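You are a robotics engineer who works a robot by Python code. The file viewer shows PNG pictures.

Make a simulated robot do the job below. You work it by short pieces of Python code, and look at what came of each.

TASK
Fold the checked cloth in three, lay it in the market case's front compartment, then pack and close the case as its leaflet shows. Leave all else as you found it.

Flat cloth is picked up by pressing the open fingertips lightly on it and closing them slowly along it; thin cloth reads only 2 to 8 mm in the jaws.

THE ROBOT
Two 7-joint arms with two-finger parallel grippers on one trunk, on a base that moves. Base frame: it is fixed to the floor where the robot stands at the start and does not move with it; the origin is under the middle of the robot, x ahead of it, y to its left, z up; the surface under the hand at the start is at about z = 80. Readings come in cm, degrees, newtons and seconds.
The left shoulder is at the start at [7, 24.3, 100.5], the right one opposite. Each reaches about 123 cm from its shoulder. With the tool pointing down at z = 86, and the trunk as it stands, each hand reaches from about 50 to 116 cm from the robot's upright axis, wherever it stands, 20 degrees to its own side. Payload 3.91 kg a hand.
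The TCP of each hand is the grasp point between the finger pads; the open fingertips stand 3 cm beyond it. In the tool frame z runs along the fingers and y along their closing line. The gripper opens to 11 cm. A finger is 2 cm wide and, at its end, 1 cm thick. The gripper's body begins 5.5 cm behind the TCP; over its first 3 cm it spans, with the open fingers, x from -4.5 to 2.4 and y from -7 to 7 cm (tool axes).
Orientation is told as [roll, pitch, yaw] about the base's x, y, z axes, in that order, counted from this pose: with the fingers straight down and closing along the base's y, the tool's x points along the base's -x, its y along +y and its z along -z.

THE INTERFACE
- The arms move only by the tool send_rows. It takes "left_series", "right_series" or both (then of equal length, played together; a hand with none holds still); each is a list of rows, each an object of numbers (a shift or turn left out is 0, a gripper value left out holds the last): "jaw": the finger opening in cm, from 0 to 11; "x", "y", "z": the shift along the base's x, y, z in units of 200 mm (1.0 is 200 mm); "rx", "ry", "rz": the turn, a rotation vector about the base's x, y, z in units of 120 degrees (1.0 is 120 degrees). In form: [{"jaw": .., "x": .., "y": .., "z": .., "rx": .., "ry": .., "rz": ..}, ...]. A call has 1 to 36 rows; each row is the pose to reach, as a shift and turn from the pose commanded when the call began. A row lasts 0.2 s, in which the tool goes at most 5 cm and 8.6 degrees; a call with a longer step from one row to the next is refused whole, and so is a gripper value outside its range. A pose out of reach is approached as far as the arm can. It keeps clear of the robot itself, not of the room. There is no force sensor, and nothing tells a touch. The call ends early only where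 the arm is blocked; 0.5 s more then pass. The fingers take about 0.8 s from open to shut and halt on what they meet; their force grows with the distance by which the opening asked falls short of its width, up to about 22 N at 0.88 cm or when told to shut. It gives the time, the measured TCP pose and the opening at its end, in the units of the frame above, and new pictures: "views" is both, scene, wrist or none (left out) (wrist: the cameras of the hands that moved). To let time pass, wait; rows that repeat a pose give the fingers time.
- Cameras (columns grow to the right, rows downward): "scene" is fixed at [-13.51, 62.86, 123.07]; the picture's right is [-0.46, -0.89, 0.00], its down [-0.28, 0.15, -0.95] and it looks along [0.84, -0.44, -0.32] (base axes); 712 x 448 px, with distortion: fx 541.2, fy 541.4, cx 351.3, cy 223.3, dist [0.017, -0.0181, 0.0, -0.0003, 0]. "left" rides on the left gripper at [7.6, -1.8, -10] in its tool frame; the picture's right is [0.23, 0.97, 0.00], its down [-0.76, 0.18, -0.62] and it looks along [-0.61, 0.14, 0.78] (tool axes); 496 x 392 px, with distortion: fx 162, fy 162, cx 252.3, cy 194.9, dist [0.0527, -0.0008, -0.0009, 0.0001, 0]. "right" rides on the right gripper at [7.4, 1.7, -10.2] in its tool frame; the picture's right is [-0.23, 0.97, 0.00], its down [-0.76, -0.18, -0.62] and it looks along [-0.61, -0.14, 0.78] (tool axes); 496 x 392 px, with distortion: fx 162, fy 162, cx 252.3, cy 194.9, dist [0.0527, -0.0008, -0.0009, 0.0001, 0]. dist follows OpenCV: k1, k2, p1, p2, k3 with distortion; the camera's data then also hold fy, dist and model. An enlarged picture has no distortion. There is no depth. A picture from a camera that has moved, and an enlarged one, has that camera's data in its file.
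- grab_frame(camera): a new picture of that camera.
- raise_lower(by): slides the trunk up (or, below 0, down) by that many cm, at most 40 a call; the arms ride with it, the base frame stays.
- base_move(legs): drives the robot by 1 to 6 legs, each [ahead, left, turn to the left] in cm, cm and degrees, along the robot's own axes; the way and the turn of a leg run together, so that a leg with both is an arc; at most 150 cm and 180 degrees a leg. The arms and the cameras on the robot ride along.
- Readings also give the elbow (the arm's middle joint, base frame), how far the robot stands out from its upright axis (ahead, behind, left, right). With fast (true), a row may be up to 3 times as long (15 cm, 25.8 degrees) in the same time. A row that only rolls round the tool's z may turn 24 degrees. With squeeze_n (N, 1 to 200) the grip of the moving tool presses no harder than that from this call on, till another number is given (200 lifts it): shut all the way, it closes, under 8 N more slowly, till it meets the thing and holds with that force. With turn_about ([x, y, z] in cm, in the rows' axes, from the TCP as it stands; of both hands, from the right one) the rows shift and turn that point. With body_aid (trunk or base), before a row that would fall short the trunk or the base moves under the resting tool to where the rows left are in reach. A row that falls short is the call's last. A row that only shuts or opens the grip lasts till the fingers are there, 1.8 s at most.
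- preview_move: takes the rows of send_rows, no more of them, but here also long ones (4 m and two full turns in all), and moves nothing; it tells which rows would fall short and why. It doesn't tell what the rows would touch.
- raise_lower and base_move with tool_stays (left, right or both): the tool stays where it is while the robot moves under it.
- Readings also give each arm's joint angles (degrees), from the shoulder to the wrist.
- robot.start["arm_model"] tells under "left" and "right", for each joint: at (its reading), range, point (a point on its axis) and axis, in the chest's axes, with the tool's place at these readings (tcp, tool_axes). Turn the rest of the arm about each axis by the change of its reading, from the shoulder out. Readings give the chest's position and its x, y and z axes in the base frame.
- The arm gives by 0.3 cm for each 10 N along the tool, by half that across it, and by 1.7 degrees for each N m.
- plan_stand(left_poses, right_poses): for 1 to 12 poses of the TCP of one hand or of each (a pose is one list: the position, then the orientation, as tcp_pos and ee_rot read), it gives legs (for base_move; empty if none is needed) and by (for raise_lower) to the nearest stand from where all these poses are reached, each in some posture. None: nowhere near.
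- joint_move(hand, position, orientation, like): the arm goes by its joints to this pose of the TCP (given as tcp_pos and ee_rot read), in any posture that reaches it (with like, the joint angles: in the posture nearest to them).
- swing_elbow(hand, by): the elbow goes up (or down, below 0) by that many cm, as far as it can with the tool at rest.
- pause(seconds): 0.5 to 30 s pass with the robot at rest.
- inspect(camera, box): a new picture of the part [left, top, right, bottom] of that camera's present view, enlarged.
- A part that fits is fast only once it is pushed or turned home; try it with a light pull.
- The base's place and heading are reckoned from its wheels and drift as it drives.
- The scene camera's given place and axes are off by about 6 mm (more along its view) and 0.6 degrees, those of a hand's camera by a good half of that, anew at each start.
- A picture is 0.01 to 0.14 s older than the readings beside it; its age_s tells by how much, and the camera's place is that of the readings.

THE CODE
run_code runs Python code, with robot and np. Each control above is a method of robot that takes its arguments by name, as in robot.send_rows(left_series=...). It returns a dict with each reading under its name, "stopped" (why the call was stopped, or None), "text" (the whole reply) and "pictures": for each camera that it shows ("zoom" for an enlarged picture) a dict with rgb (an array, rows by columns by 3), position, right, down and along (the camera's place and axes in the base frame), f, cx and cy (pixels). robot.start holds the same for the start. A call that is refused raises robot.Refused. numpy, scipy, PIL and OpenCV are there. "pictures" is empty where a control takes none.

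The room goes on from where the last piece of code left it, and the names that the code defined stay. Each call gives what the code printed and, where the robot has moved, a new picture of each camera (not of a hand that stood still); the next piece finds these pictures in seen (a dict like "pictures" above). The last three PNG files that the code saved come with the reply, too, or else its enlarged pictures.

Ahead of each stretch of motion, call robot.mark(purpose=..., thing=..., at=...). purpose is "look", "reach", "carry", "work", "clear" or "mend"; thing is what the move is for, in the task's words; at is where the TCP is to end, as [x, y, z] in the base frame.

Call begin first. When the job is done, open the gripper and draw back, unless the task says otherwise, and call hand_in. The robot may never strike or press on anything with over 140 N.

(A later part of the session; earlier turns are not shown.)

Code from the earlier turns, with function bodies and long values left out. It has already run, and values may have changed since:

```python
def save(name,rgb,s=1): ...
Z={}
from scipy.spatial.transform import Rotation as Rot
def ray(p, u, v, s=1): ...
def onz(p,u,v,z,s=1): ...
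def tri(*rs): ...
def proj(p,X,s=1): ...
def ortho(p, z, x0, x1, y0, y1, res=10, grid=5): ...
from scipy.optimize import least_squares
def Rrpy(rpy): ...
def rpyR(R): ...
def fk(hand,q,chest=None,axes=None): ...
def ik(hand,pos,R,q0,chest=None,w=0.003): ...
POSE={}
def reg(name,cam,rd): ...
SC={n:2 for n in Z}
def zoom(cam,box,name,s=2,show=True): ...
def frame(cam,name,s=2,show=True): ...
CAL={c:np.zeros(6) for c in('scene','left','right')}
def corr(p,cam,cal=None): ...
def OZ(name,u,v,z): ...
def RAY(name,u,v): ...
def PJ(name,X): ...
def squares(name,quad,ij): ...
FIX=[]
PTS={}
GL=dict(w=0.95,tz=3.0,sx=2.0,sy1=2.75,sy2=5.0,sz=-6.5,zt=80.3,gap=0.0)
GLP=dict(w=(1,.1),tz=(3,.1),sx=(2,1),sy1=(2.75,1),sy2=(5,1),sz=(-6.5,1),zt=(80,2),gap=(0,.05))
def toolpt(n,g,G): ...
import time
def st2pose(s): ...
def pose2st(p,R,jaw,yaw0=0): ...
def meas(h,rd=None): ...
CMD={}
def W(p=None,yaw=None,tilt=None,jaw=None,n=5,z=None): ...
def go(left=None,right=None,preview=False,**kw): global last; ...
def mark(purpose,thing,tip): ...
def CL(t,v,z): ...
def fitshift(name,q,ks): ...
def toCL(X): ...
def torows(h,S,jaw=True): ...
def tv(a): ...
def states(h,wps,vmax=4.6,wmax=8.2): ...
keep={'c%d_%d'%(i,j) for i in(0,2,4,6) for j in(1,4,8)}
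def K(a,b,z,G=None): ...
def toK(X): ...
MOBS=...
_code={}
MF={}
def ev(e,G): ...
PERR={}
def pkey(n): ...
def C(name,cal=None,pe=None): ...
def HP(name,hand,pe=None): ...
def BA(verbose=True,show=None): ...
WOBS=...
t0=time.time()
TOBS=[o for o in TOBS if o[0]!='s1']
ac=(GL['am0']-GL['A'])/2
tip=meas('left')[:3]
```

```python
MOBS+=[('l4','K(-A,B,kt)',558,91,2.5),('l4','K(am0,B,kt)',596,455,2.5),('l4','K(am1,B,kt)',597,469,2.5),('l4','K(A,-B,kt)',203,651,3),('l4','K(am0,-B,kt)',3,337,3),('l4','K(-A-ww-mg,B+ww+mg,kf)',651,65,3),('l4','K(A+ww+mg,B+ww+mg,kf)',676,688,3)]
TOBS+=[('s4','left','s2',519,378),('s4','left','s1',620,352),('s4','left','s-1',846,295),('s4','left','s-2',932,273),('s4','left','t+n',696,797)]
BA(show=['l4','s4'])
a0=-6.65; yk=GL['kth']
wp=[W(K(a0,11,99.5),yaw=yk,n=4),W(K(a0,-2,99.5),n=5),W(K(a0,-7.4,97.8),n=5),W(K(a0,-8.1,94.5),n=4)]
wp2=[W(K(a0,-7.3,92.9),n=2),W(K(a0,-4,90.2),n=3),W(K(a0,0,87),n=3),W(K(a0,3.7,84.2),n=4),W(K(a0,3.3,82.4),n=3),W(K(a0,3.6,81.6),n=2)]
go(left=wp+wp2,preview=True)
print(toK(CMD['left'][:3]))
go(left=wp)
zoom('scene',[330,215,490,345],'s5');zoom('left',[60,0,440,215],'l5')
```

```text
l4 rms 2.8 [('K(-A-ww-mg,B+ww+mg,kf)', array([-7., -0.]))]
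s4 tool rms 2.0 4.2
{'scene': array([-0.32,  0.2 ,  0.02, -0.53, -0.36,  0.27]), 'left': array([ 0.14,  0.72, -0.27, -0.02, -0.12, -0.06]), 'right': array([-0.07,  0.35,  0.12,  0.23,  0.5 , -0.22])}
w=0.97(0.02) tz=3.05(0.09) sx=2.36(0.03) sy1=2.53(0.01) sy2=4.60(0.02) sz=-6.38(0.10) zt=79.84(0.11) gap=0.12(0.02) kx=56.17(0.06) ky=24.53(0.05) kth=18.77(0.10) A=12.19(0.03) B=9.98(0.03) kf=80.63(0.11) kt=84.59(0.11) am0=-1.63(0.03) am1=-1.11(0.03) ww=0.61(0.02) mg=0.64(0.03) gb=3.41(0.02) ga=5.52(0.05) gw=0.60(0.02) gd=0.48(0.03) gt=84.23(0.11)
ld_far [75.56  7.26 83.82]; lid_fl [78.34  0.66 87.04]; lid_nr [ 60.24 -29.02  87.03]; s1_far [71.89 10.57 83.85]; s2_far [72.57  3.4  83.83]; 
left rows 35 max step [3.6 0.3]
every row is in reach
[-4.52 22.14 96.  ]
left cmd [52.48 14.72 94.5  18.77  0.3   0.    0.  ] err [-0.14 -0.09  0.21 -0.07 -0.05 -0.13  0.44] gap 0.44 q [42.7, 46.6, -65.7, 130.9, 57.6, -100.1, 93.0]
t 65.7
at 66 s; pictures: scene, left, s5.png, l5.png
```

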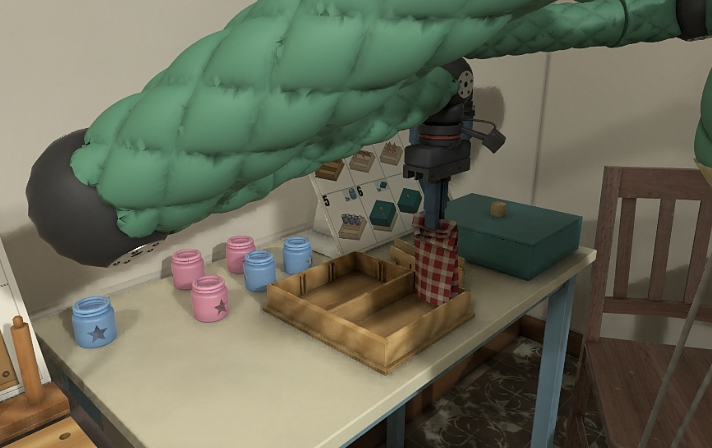

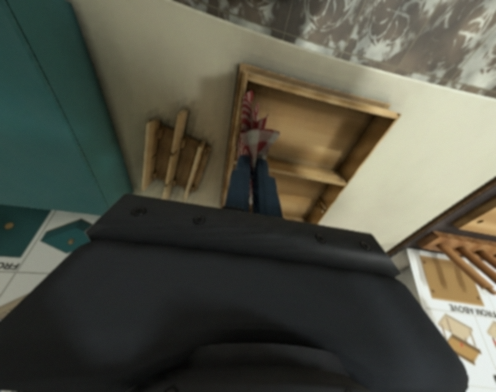

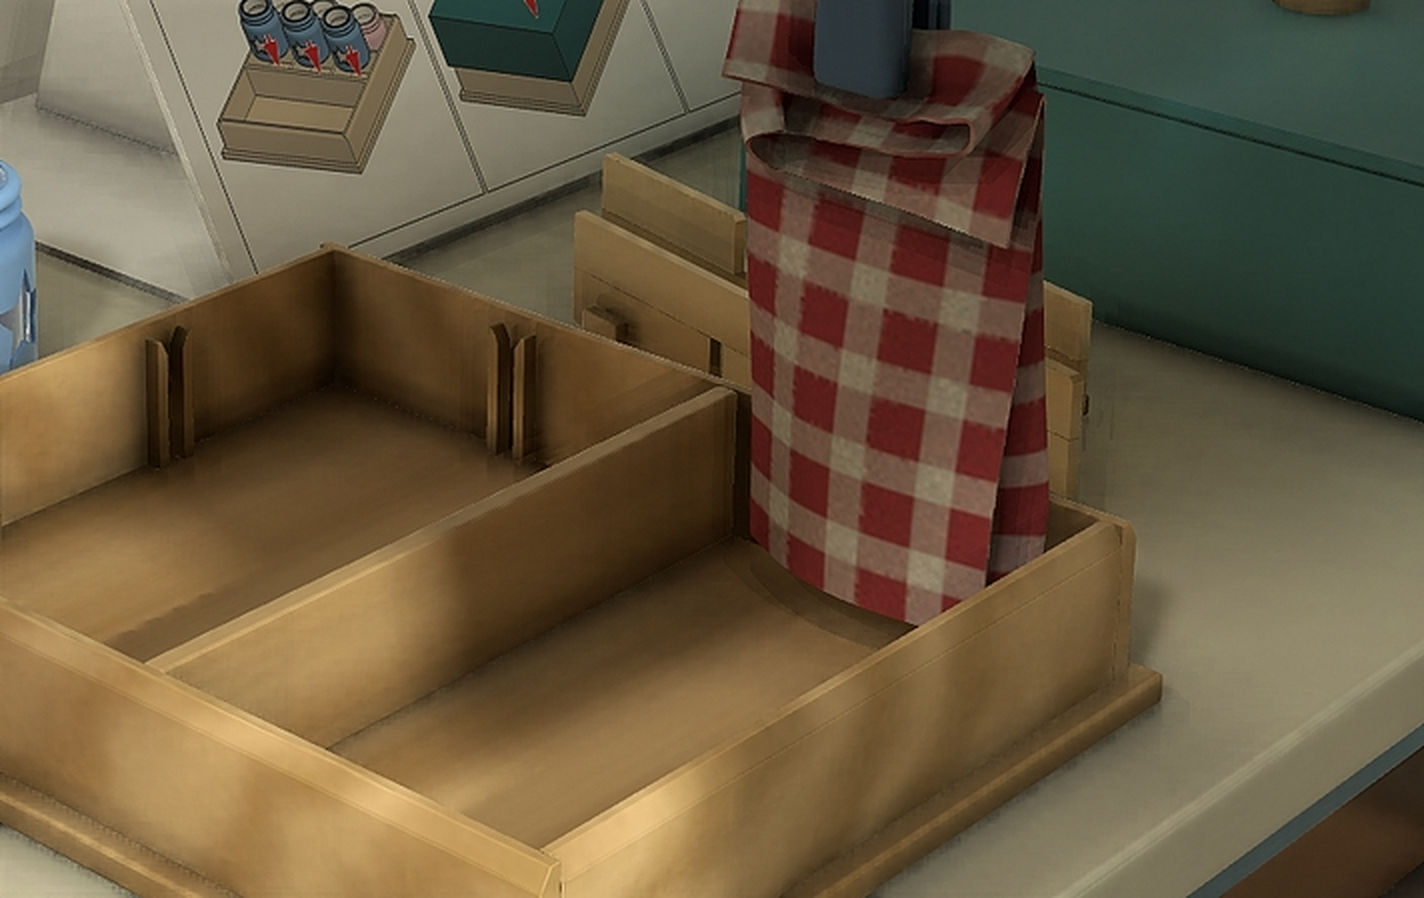

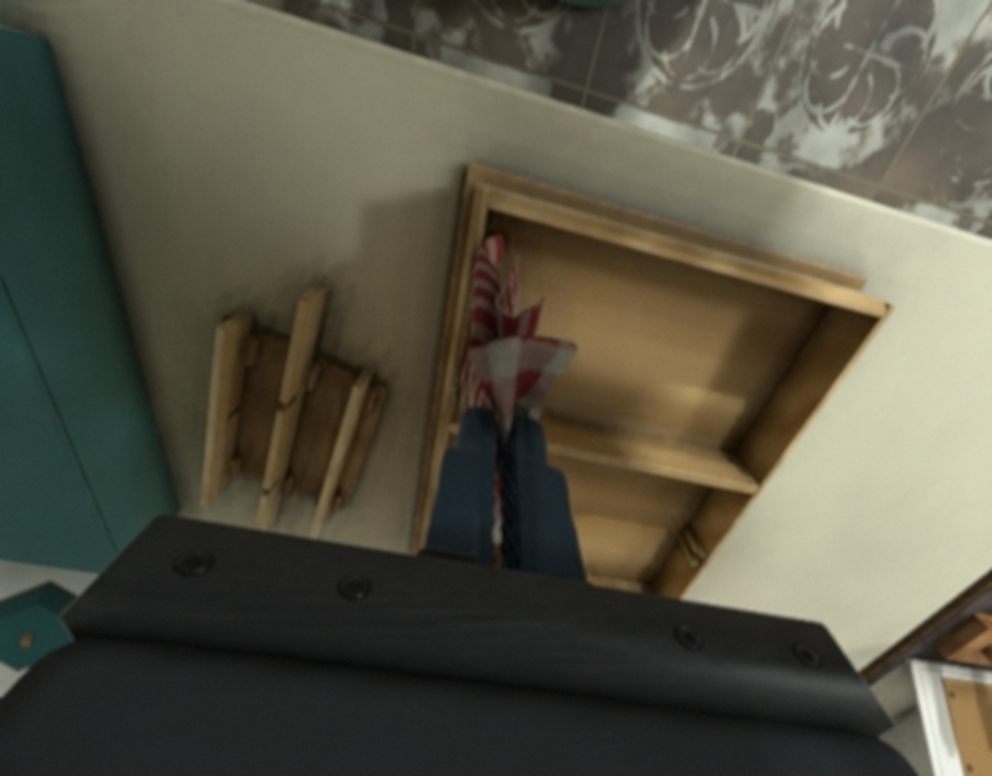

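```python
zoom('left',[125,95,235,205],'l6')
go(left=wp2)
zoom('scene',[320,255,490,375],'s6');zoom('left',[60,0,400,215],'l7')
```

```text
left cmd [48.72 25.8  81.6  18.77  0.3   0.    0.  ] err [-0.09 -0.09  0.2  -0.07 -0.05 -0.13  0.44] gap 0.44 q [31.8, 59.2, -68.8, 127.1, 48.8, -82.7, 83.7]
t 70.0
at 70 s; pictures: scene, left, l6.png, s6.png, l7.png
```

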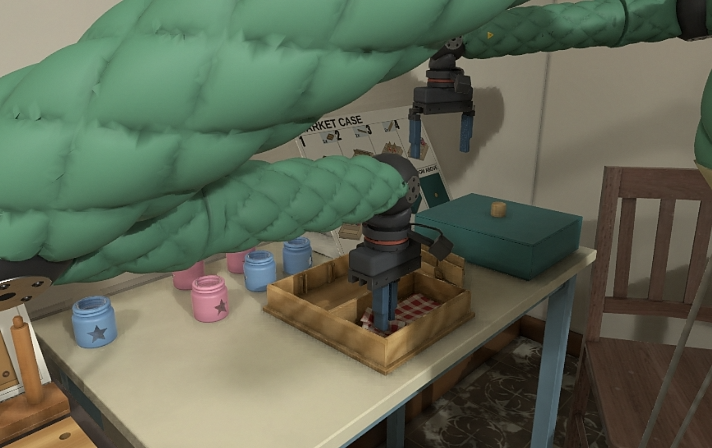

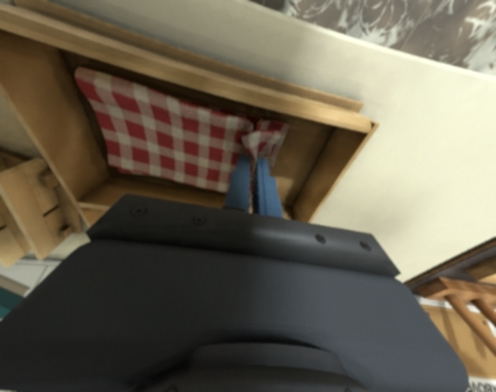

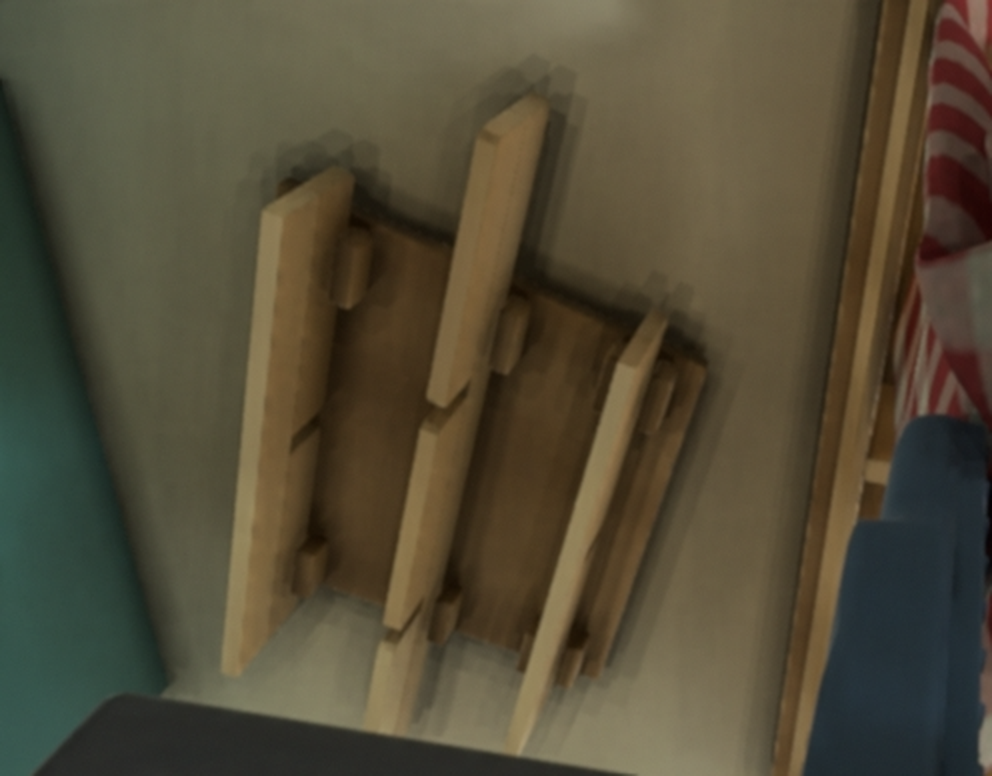

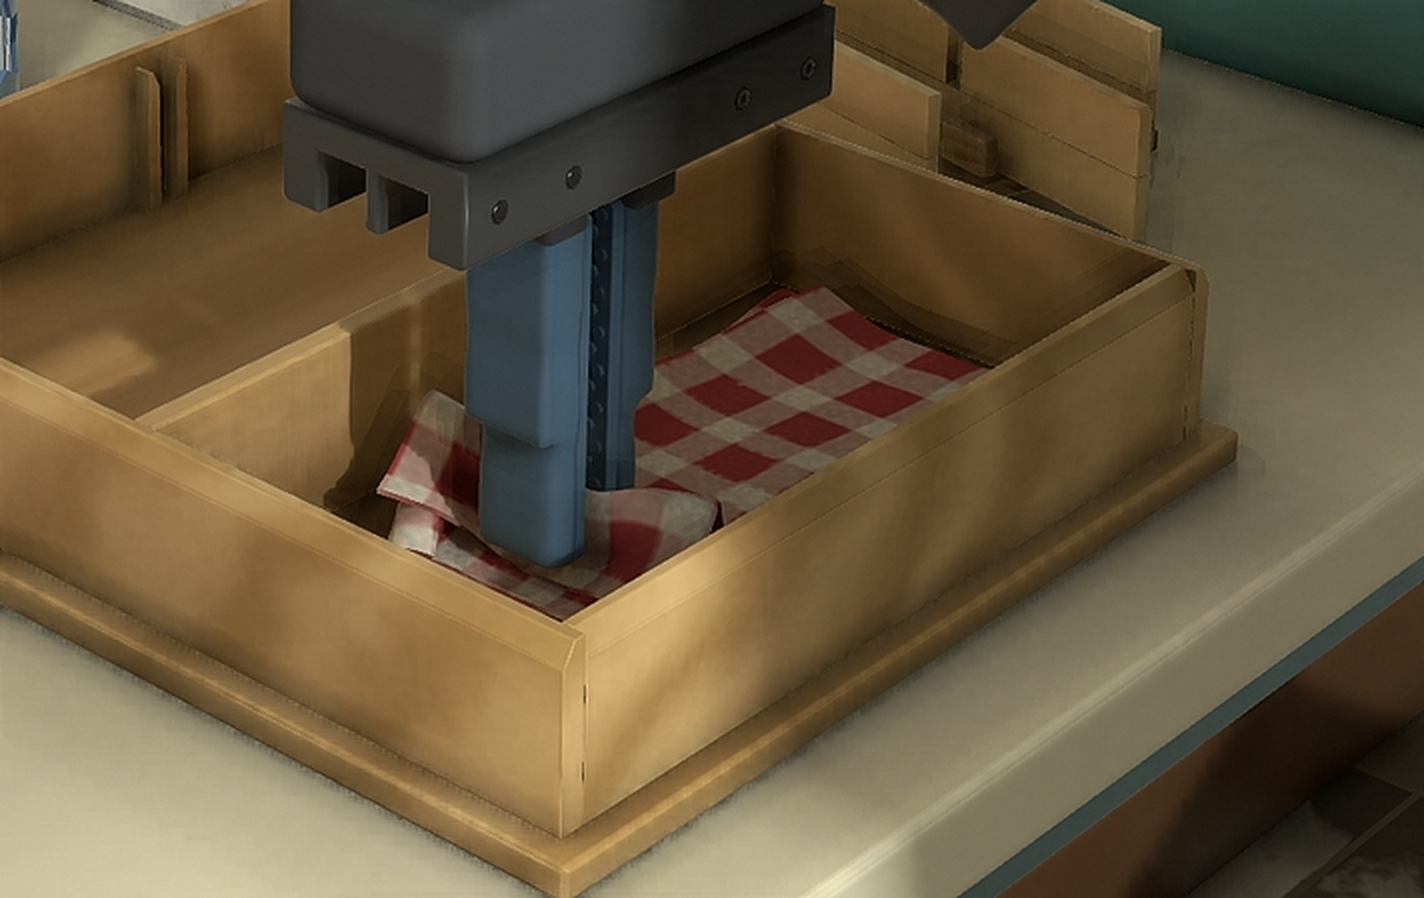

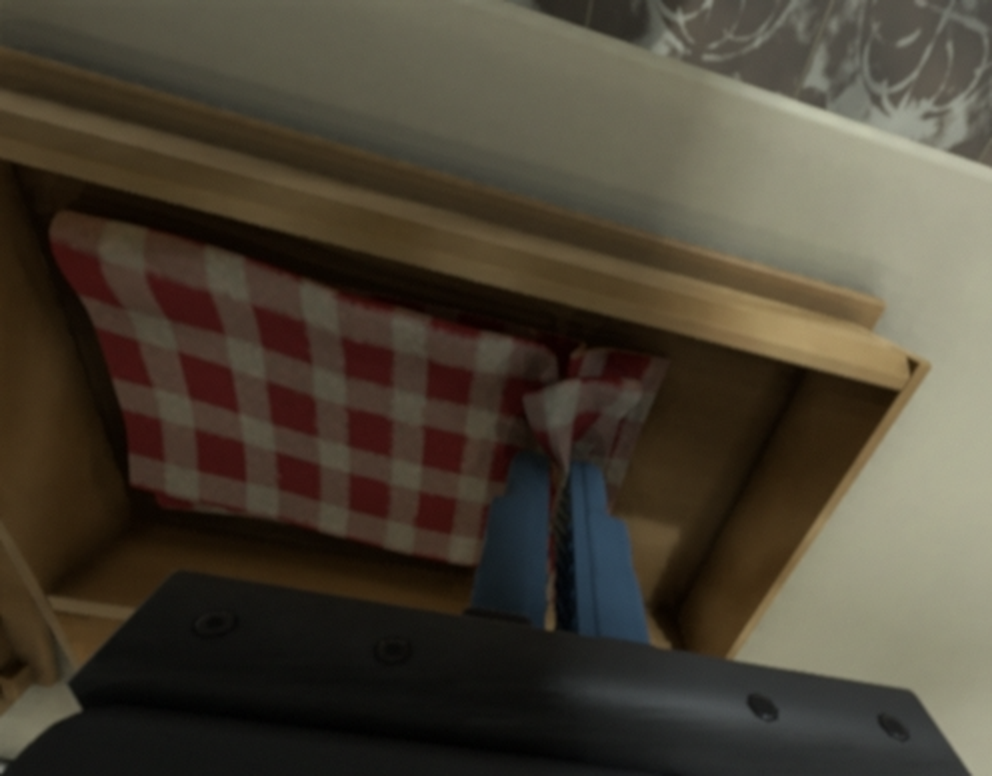

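```python
mark('clear','checked cloth',K(a0,6,90))
S=np.repeat(CMD['left'][None],13,0)
S[0,2]=81.15;S[1:,2]=80.8
for i in range(3,13):
    j=min(0.45+0.4*(i-2),4.05); S[i,6]=j; S[i,:2]=K(a0,3.6+(j-0.45)/2,0)[:2]
go(left=S)
zoom('left',[60,0,400,215],'l8')
go(left=[W(z=83,n=3),W(K(a0+0.5,6,90),n=4)])
zoom('scene',[320,255,490,375],'s7');zoom('left',[60,0,400,215],'l9')
```

```text
left cmd [48.14 27.51 80.8  18.77  0.3   0.    4.05] err [-0.03 -0.12  0.29 -0.17  0.18 -0.47 -0.01] gap 4.04 q [30.7, 60.9, -68.6, 127.0, 48.3, -81.0, 82.9]
t 72.7
left cmd [48.42 28.24 90.   18.77  0.3   0.    4.05] err [-0.26 -0.12  0.1  -0.07  0.18 -0.47  0.02] gap 4.07 q [35.2, 64.5, -65.1, 133.8, 55.6, -86.4, 84.0]
t 74.5
at 75 s; pictures: scene, left, l8.png, s7.png, l9.png
```

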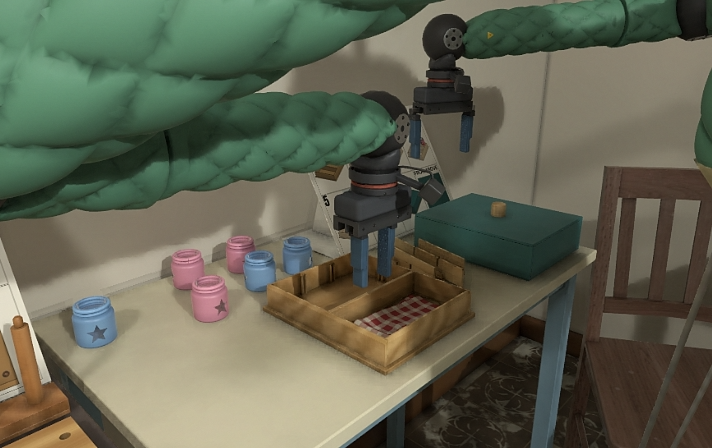

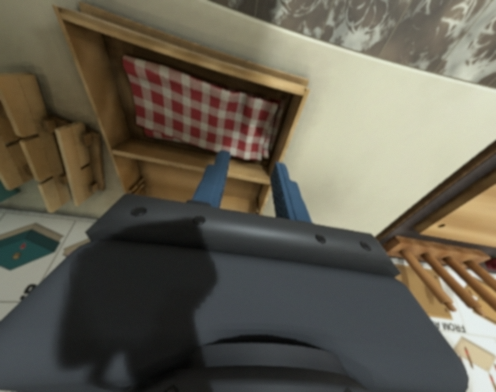

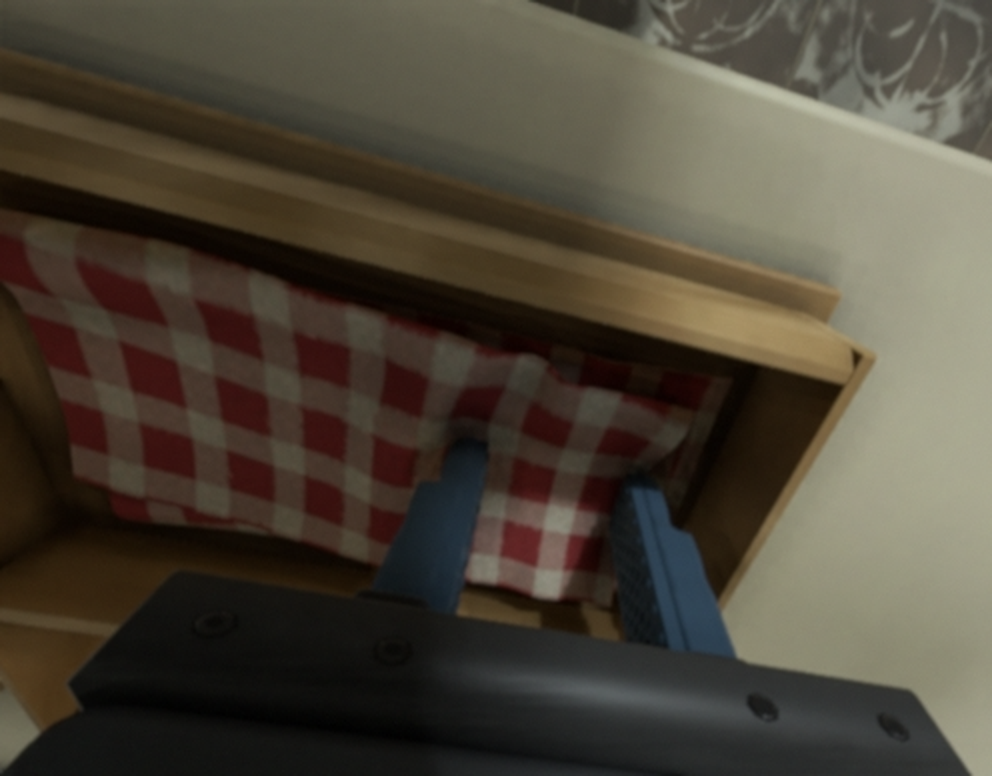

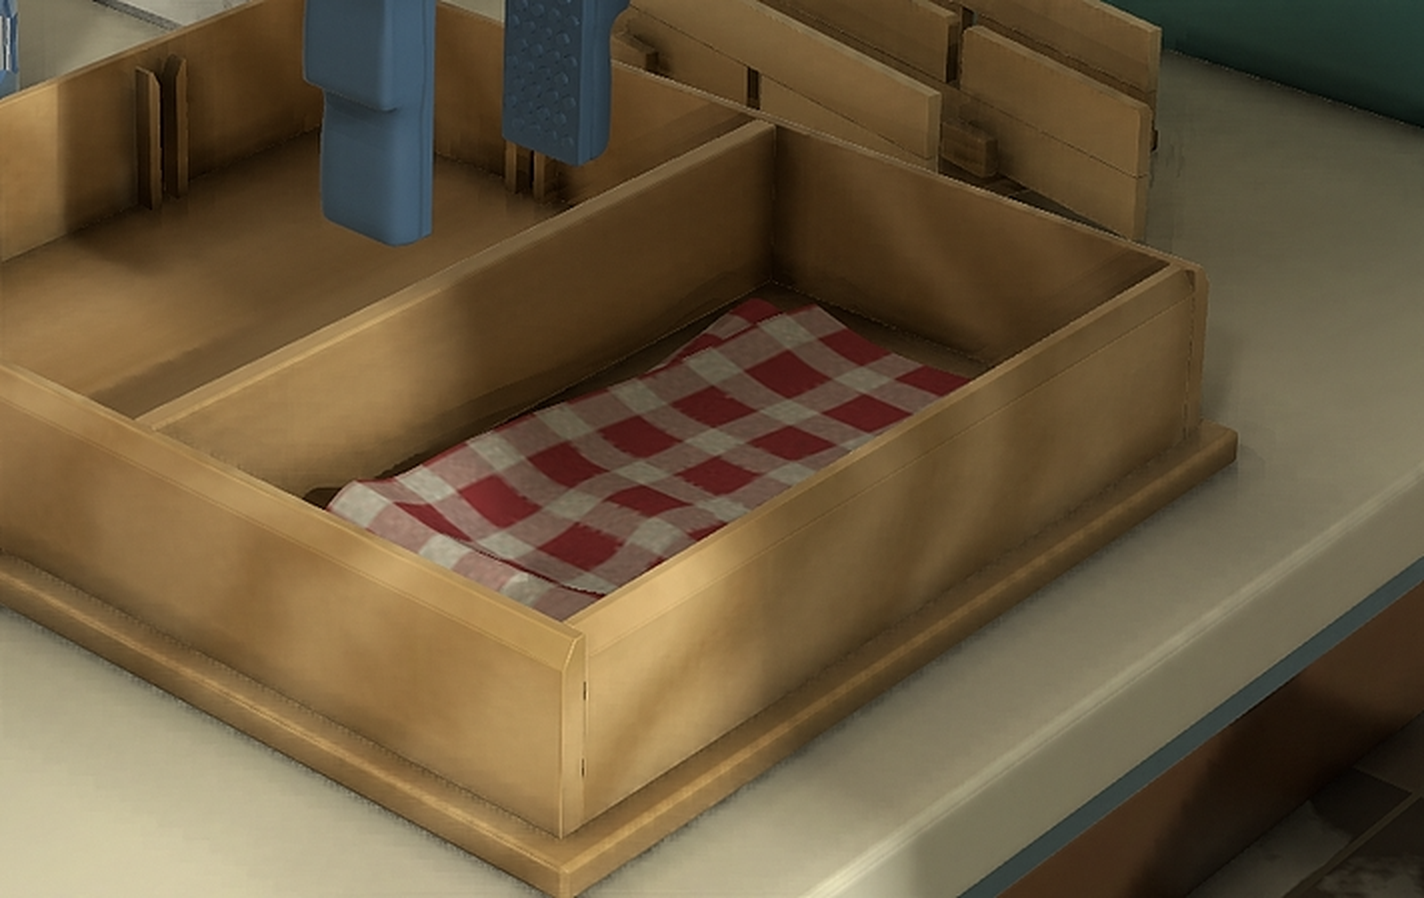

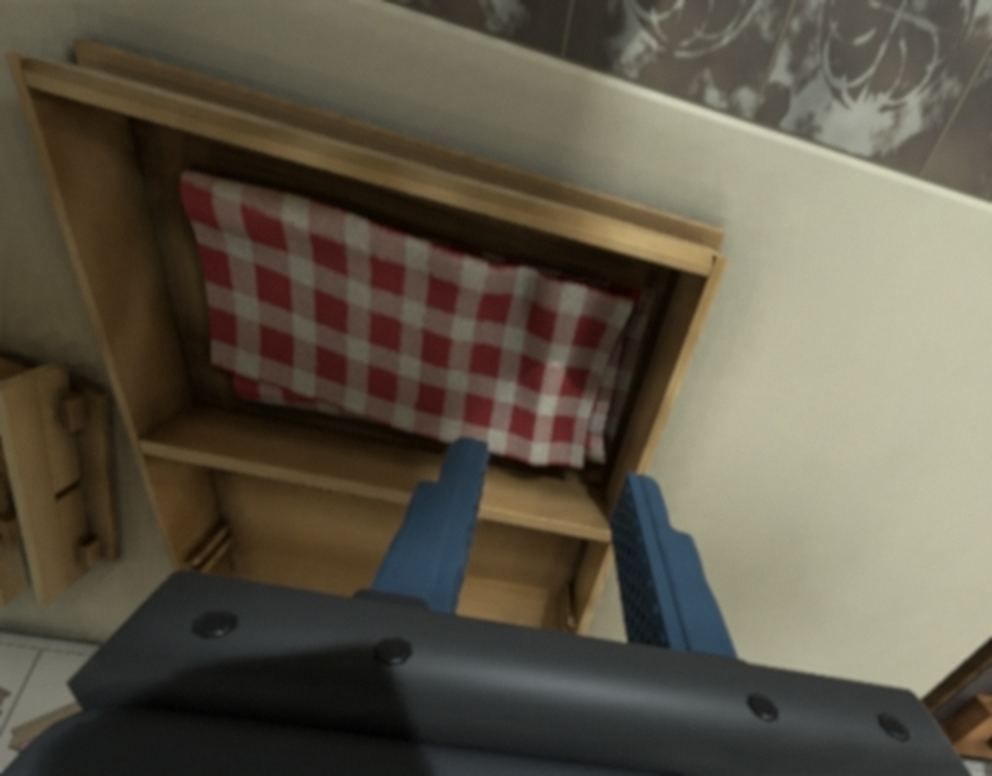

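```python
def orthoK(name,z,a0_,a1_,b0,b1,res=35,grid=1):
    p=dict(C(name)); t=np.radians(GL['kth']); M=np.array([[np.cos(t),np.sin(t),0],[-np.sin(t),np.cos(t),0],[0,0,1]])
    p['position']=M@(p['position']-[GL['kx'],GL['ky'],0])
    for a in('right','down','along'): p[a]=M@p[a]
    return ortho(p,z,a0_,a1_,b0,b1,res,grid)
save('o1.png',orthoK('l9',81.1,-14,1,-12,12,45,2))
WOBS+=[('l6','s1_far',513,752,3),('l6','s2_far',233,674,3),('k5','s1_near',815,518,3),('l6','s1_near',627,366,3),('k5','s2_near',1221,399,3),('l6','s2_near',271,213,3),('k5','ld_near',1198,541,4),('l6','ld_near',487,137,3)]
MOBS+=[('l5','K(-A,-B,kt)',487,209,2.5),('l5','K(-A,B,kt)',879,318,2.5),('l5','K(am0,B,kt)',757,484,2.5),('l9','K(-A,B,kt)',708,275,2.5),('l9','K(-A,-B,kt)',31,88,2.5),('l9','K(am0,-B,kt)',139,440,2.5),('l9','K(am1,B,kt)',609,541,3)]
TOBS+=[('s6','left','s2',500,212),('s6','left','s1',573,176),('s6','left','s-1',742,99),('s6','left','s-2',808,69),('s7','left','t+n',432,237),('s7','left','t-n',578,166),('s7','left','t-f',503,139)]
BA(show=['l5','l6','l9','s6','s7','k5'])
for n in('ld','s1','s2'):
    d=PTS[n+'_far']-PTS[n+'_near']; print(n,(PTS[n+'_far']+PTS[n+'_near'])/2,np.linalg.norm(d),np.degrees(np.arctan2(d[1],d[0])))
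zoom('scene',[160,228,325,330],'j1');zoom('scene',[55,285,135,355],'j2')
```

```text
k5 rms 1.0 []
l5 rms 1.4 []
l6 rms 3.4 [('s1_far', array([-2., 10.]))]
l9 rms 1.7 []
s6 tool rms 1.0 1.7
s7 tool rms 2.1 3.4
{'scene': array([-0.29,  0.14, -0.  , -0.56, -0.36,  0.25]), 'left': array([ 0.14,  0.72, -0.28, -0.01, -0.15, -0.11]), 'right': array([-0.07,  0.35,  0.12,  0.25,  0.48, -0.24])}
w=0.97(0.02) tz=3.06(0.10) sx=2.36(0.03) sy1=2.53(0.01) sy2=4.60(0.02) sz=-6.38(0.10) zt=79.85(0.11) gap=0.12(0.02) kx=56.16(0.05) ky=24.49(0.04) kth=18.79(0.09) A=12.18(0.03) B=9.97(0.02) kf=80.63(0.11) kt=84.59(0.10) am0=-1.64(0.03) am1=-1.11(0.03) ww=0.62(0.02) mg=0.64(0.03) gb=3.41(0.02) ga=5.51(0.05) gw=0.60(0.02) gd=0.47(0.03) gt=84.23(0.11)
ld_far [75.53  7.23 83.82]; ld_near [56.04  5.25 83.83]; lid_fl [78.32  0.62 87.04]; lid_nr [ 60.22 -29.07  87.04]; s1_far [71.85 10.53 83.83]; s1_near [59.    9.17 83.83]; s2_far [72.55  3.36 83.85]; s2_near [59.77  1.93 83.77]; 
ld [65.79  6.24 83.83] 19.587990836789515 5.803203445786874
s1 [65.42  9.85 83.83] 12.925932208888836 6.0624995877682935
s2 [66.16  2.64 83.81] 12.85900437617191 6.368196392696488
at 75 s; pictures: o1.png, j1.png, j2.png
```

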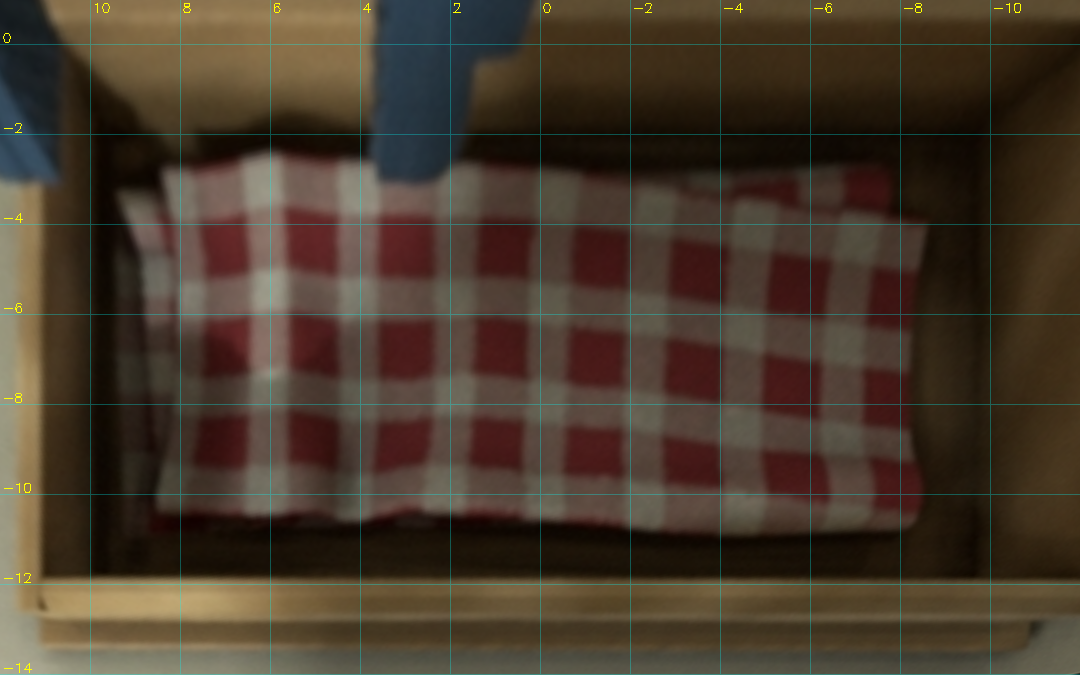

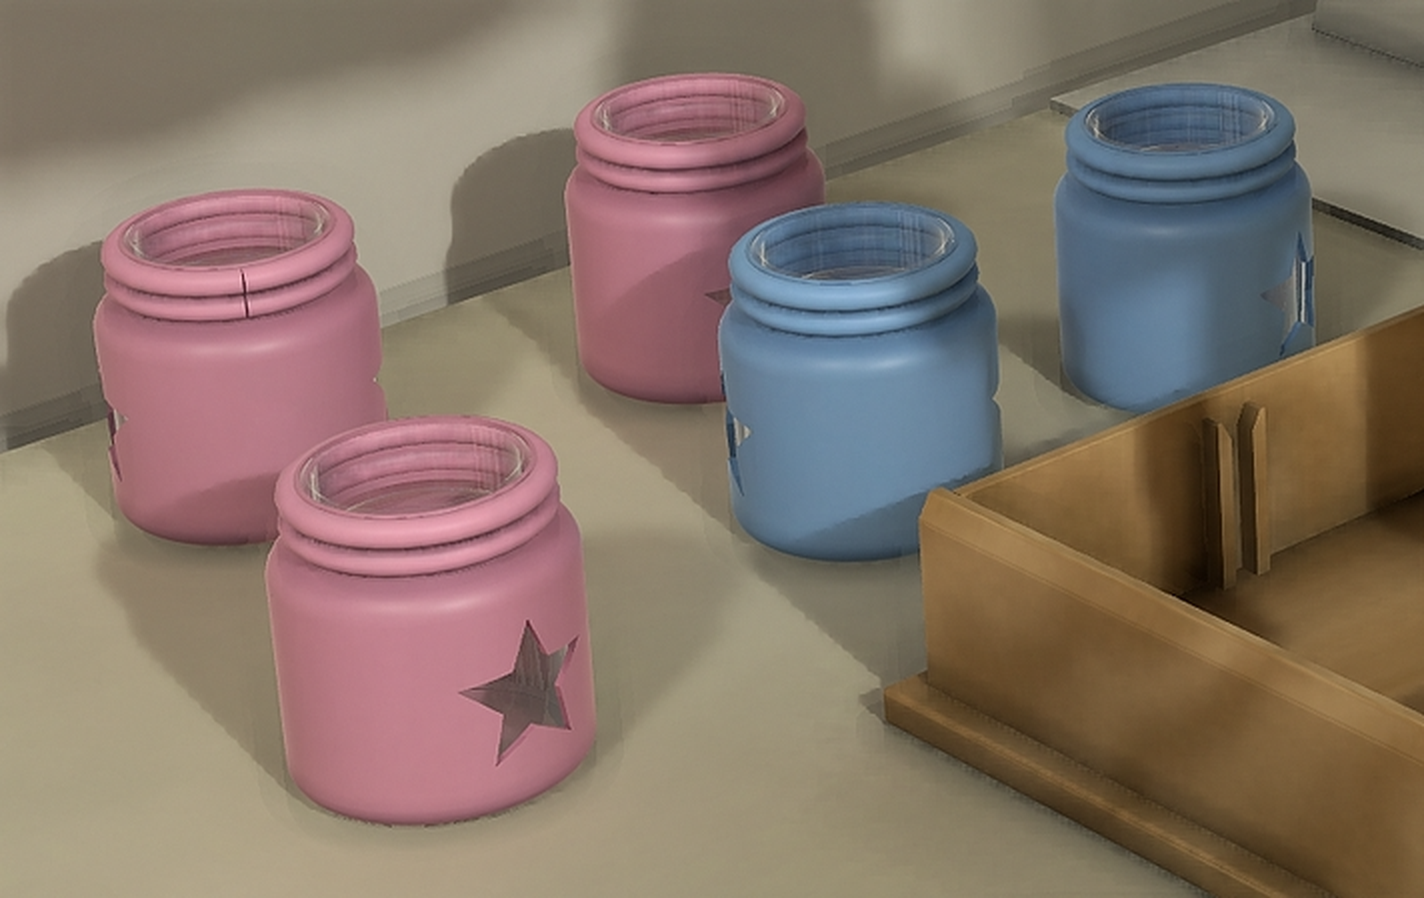

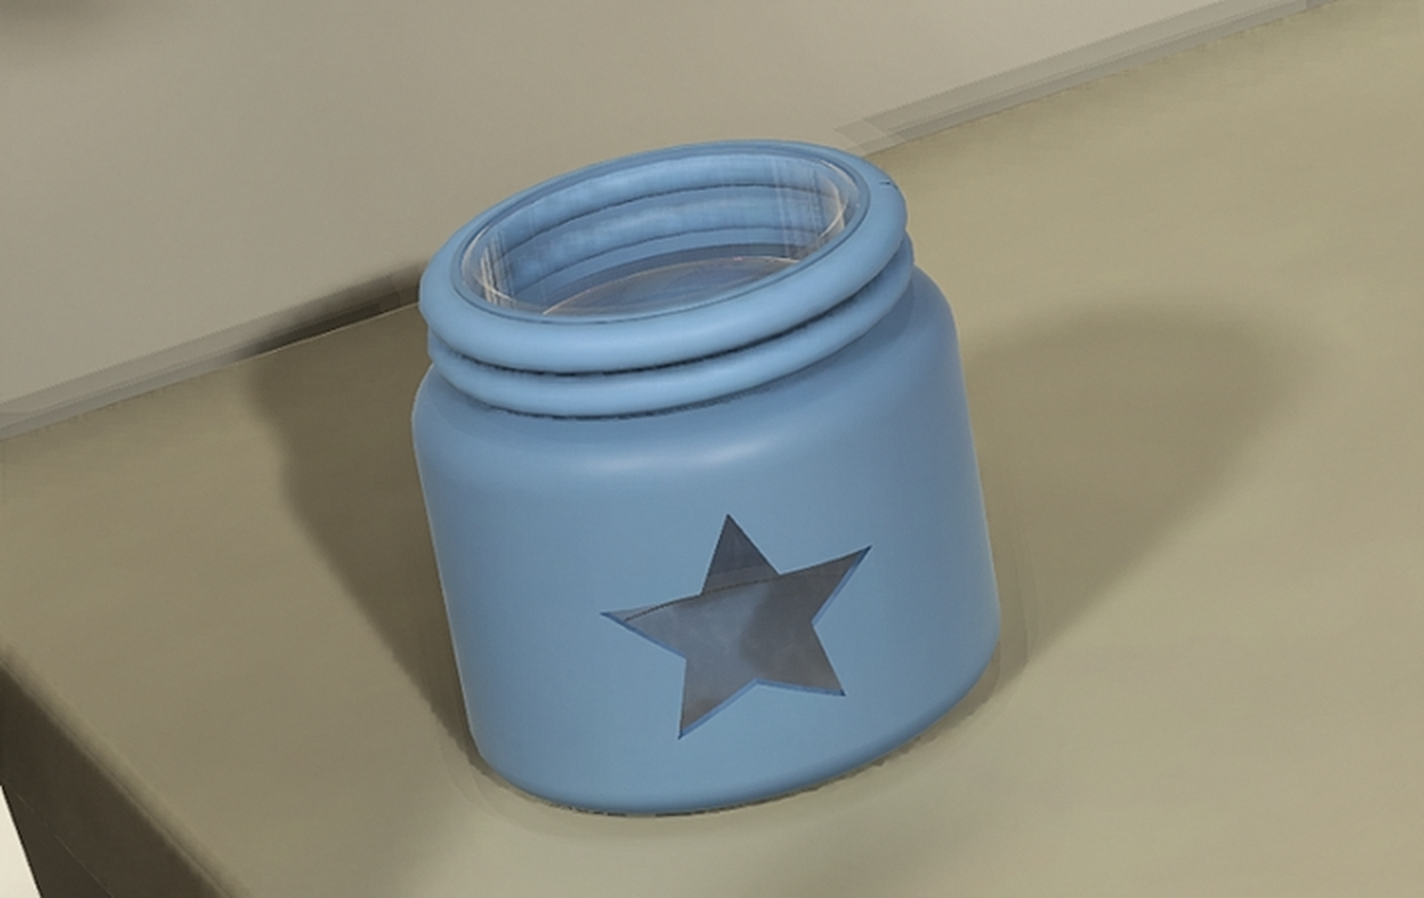

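```python
def axdist(r,c):  # horizontal signed distance of ray from a vertical axis
    o,d=r; n=np.array([-d[1],d[0]]);n/=np.linalg.norm(n); return (c[:2]-o[:2])@n
# per jar: picture, body left, body right, neck left, neck right, mouth centre, bottom front
JO={'P1':('j1',(277,670),(590,640),(273,492),(558,470),(415,467),(425,826)),
'P2':('j1',(96,340),(381,330),(101,252),(355,236),(228,230),(240,546)),
'P3':('j1',(567,230),(824,190),(574,128),(806,117),(690,110),(700,404)),
'B1':('j1',(721,360),(998,360),(728,262),(978,248),(853,243),(870,561)),
'B2':('j1',(1056,220),(1312,220),(1065,135),(1296,128),(1180,118),None),
'B3':('j2',(436,550),(982,480),(420,297),(907,210),(662,232),None)}
print(tri(RAY('j1',415,467),RAY('lfl',533,601)),tri(RAY('j1',1180,118),RAY('R0',943,214)))
zj=86.5
JAR={}
for k,(p,bl,br,nl,nr,m,bf) in JO.items():
    c=OZ(p,*m,zj); JAR[k]=c
    print(k,c,toK(c),'body',[round(axdist(RAY(p,*x),c),2) for x in(bl,br)],'neck',[round(axdist(RAY(p,*x),c),2) for x in(nl,nr)],'bottom',None if bf is None else np.linalg.norm(OZ(p,*bf,GL['zt']+.15)[:2]-c[:2]))
def oncyl(p,u,v,c,r=2.85):
    o,d=RAY(p,u,v);e=o[:2]-c[:2];a=d[:2]@d[:2];b=e@d[:2];D=b*b-a*(e@e-r*r);t=(-b-np.sqrt(max(D,0)))/a;X=o+t*d
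    return round(np.degrees(np.arctan2(X[1]-c[1],X[0]-c[0]))%180,1),round(X[2],2)
print('P1',oncyl('j1',527,620,JAR['P1']),'left tip',oncyl('j1',459,692,JAR['P1']))
print('B3',oncyl('j2',728,514,JAR['B3']),oncyl('j2',600,613,JAR['B3']),oncyl('j2',872,546,JAR['B3']))
print('P3 left tip',oncyl('j1',705,294,JAR['P3']),'B2 left tip',oncyl('j1',1260,294,JAR['B2']),oncyl('j1',1300,232,JAR['B2']))
print('P2 right tip',oncyl('j1',130,413,JAR['P2']),'B1 right tip',oncyl('j1',752,432,JAR['B1']))
```

```text
(array([67.57, 47.33, 86.01]), [0.07, 0.07]) (array([77.77, 28.09, 86.1 ]), [0.02, 0.02])
P1 [66.57 47.59 86.5 ] [17.3  18.51 86.5 ] body [np.float64(-2.8), np.float64(2.84)] neck [np.float64(-2.52), np.float64(2.53)] bottom 1.6401201593490784
P2 [79.97 48.29 86.5 ] [30.2  14.85 86.5 ] body [np.float64(-2.83), np.float64(2.83)] neck [np.float64(-2.52), np.float64(2.5)] bottom 1.4550864857168335
P3 [82.31 37.83 86.5 ] [29.05  4.2  86.5 ] body [np.float64(-2.86), np.float64(2.78)] neck [np.float64(-2.52), np.float64(2.5)] bottom 1.2852942210534843
B1 [73.18 37.09 86.5 ] [20.16  6.44 86.5 ] body [np.float64(-2.82), np.float64(2.8)] neck [np.float64(-2.53), np.float64(2.52)] bottom 1.4329798688631663
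B2 [76.72 28.47 86.5 ] [20.74 -2.86 86.5 ] body [np.float64(-2.81), np.float64(2.81)] neck [np.float64(-2.52), np.float64(2.53)] bottom None
B3 [67.08 64.41 86.5 ] [23.19 34.27 86.5 ] body [np.float64(-2.82), np.float64(2.84)] neck [np.float64(-2.5), np.float64(2.53)] bottom None
P1 (np.float64(25.1), np.float64(84.25)) left tip (np.float64(176.4), np.float64(83.26))
B3 (np.float64(3.9), np.float64(84.26)) (np.float64(154.2), np.float64(83.26)) (np.float64(33.3), np.float64(83.25))
P3 left tip (np.float64(165.5), np.float64(83.28)) B2 left tip (np.float64(12.3), np.float64(83.24)) (np.float64(40.4), np.float64(84.23))
P2 right tip (np.float64(117.1), np.float64(83.43)) B1 right tip (np.float64(110.6), np.float64(83.24))
at 75 s; pictures: none, as the robot has not moved
```

```python
zj=86.05
for k,(p,bl,br,nl,nr,m,bf) in JO.items():
    JAR[k]=OZ(p,*m,zj); print(k,JAR[k],toK(JAR[k]))
ld=(PTS['ld_far']+PTS['ld_near'])/2
wl=[W(K(-2,10,95),n=4),W([JAR['P1'][0],JAR['P1'][1],96],yaw=-21,jaw=7.5,tilt=[0.2,0.2],n=9)]
wr=[W([ld[0],ld[1],87.5],yaw=6,jaw=2.4,n=13)]
go(left=wl,right=wr,preview=True)
mark('reach','long divider',[ld[0],ld[1],81.9])
go(left=wl,right=wr)
zoom('right',[130,0,380,215],'r1');zoom('scene',[375,175,495,295],'s8');zoom('left',[0,0,280,215],'l10')
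```

```text
P1 [67.56 47.4  86.05] [18.17 18.01 86.05]
P2 [81.13 48.1  86.05] [31.24 14.31 86.05]
P3 [83.49 37.52 86.05] [30.07  3.52 86.05]
B1 [74.24 36.76 86.05] [21.07  5.79 86.05]
B2 [77.84 28.05 86.05] [21.66 -3.62 86.05]
B3 [68.07 64.43 86.05] [24.14 33.97 86.05]
left rows 13 max step [3.1 6.2]
right rows 13 max step [1.9 0.6]
every row is in reach
left cmd [ 67.56  47.4   96.   -21.     0.2    0.2    7.5 ] err [-0.06 -0.15  0.1  -0.2  -0.26 -0.07  0.05] gap 7.55 q [47.0, 69.1, -59.8, 108.9, 72.8, -84.4, 15.5]
right cmd [65.79  6.24 87.5   6.    0.    0.    2.4 ] err [-0.12 -0.12  0.07 -0.2   0.27  0.33  0.01] gap 2.41 q [69.7, 23.3, -97.0, 102.5, -112.0, 79.4, -103.5]
t 78.1
at 78 s; pictures: scene, right, left, r1.png, s8.png, l10.png
```

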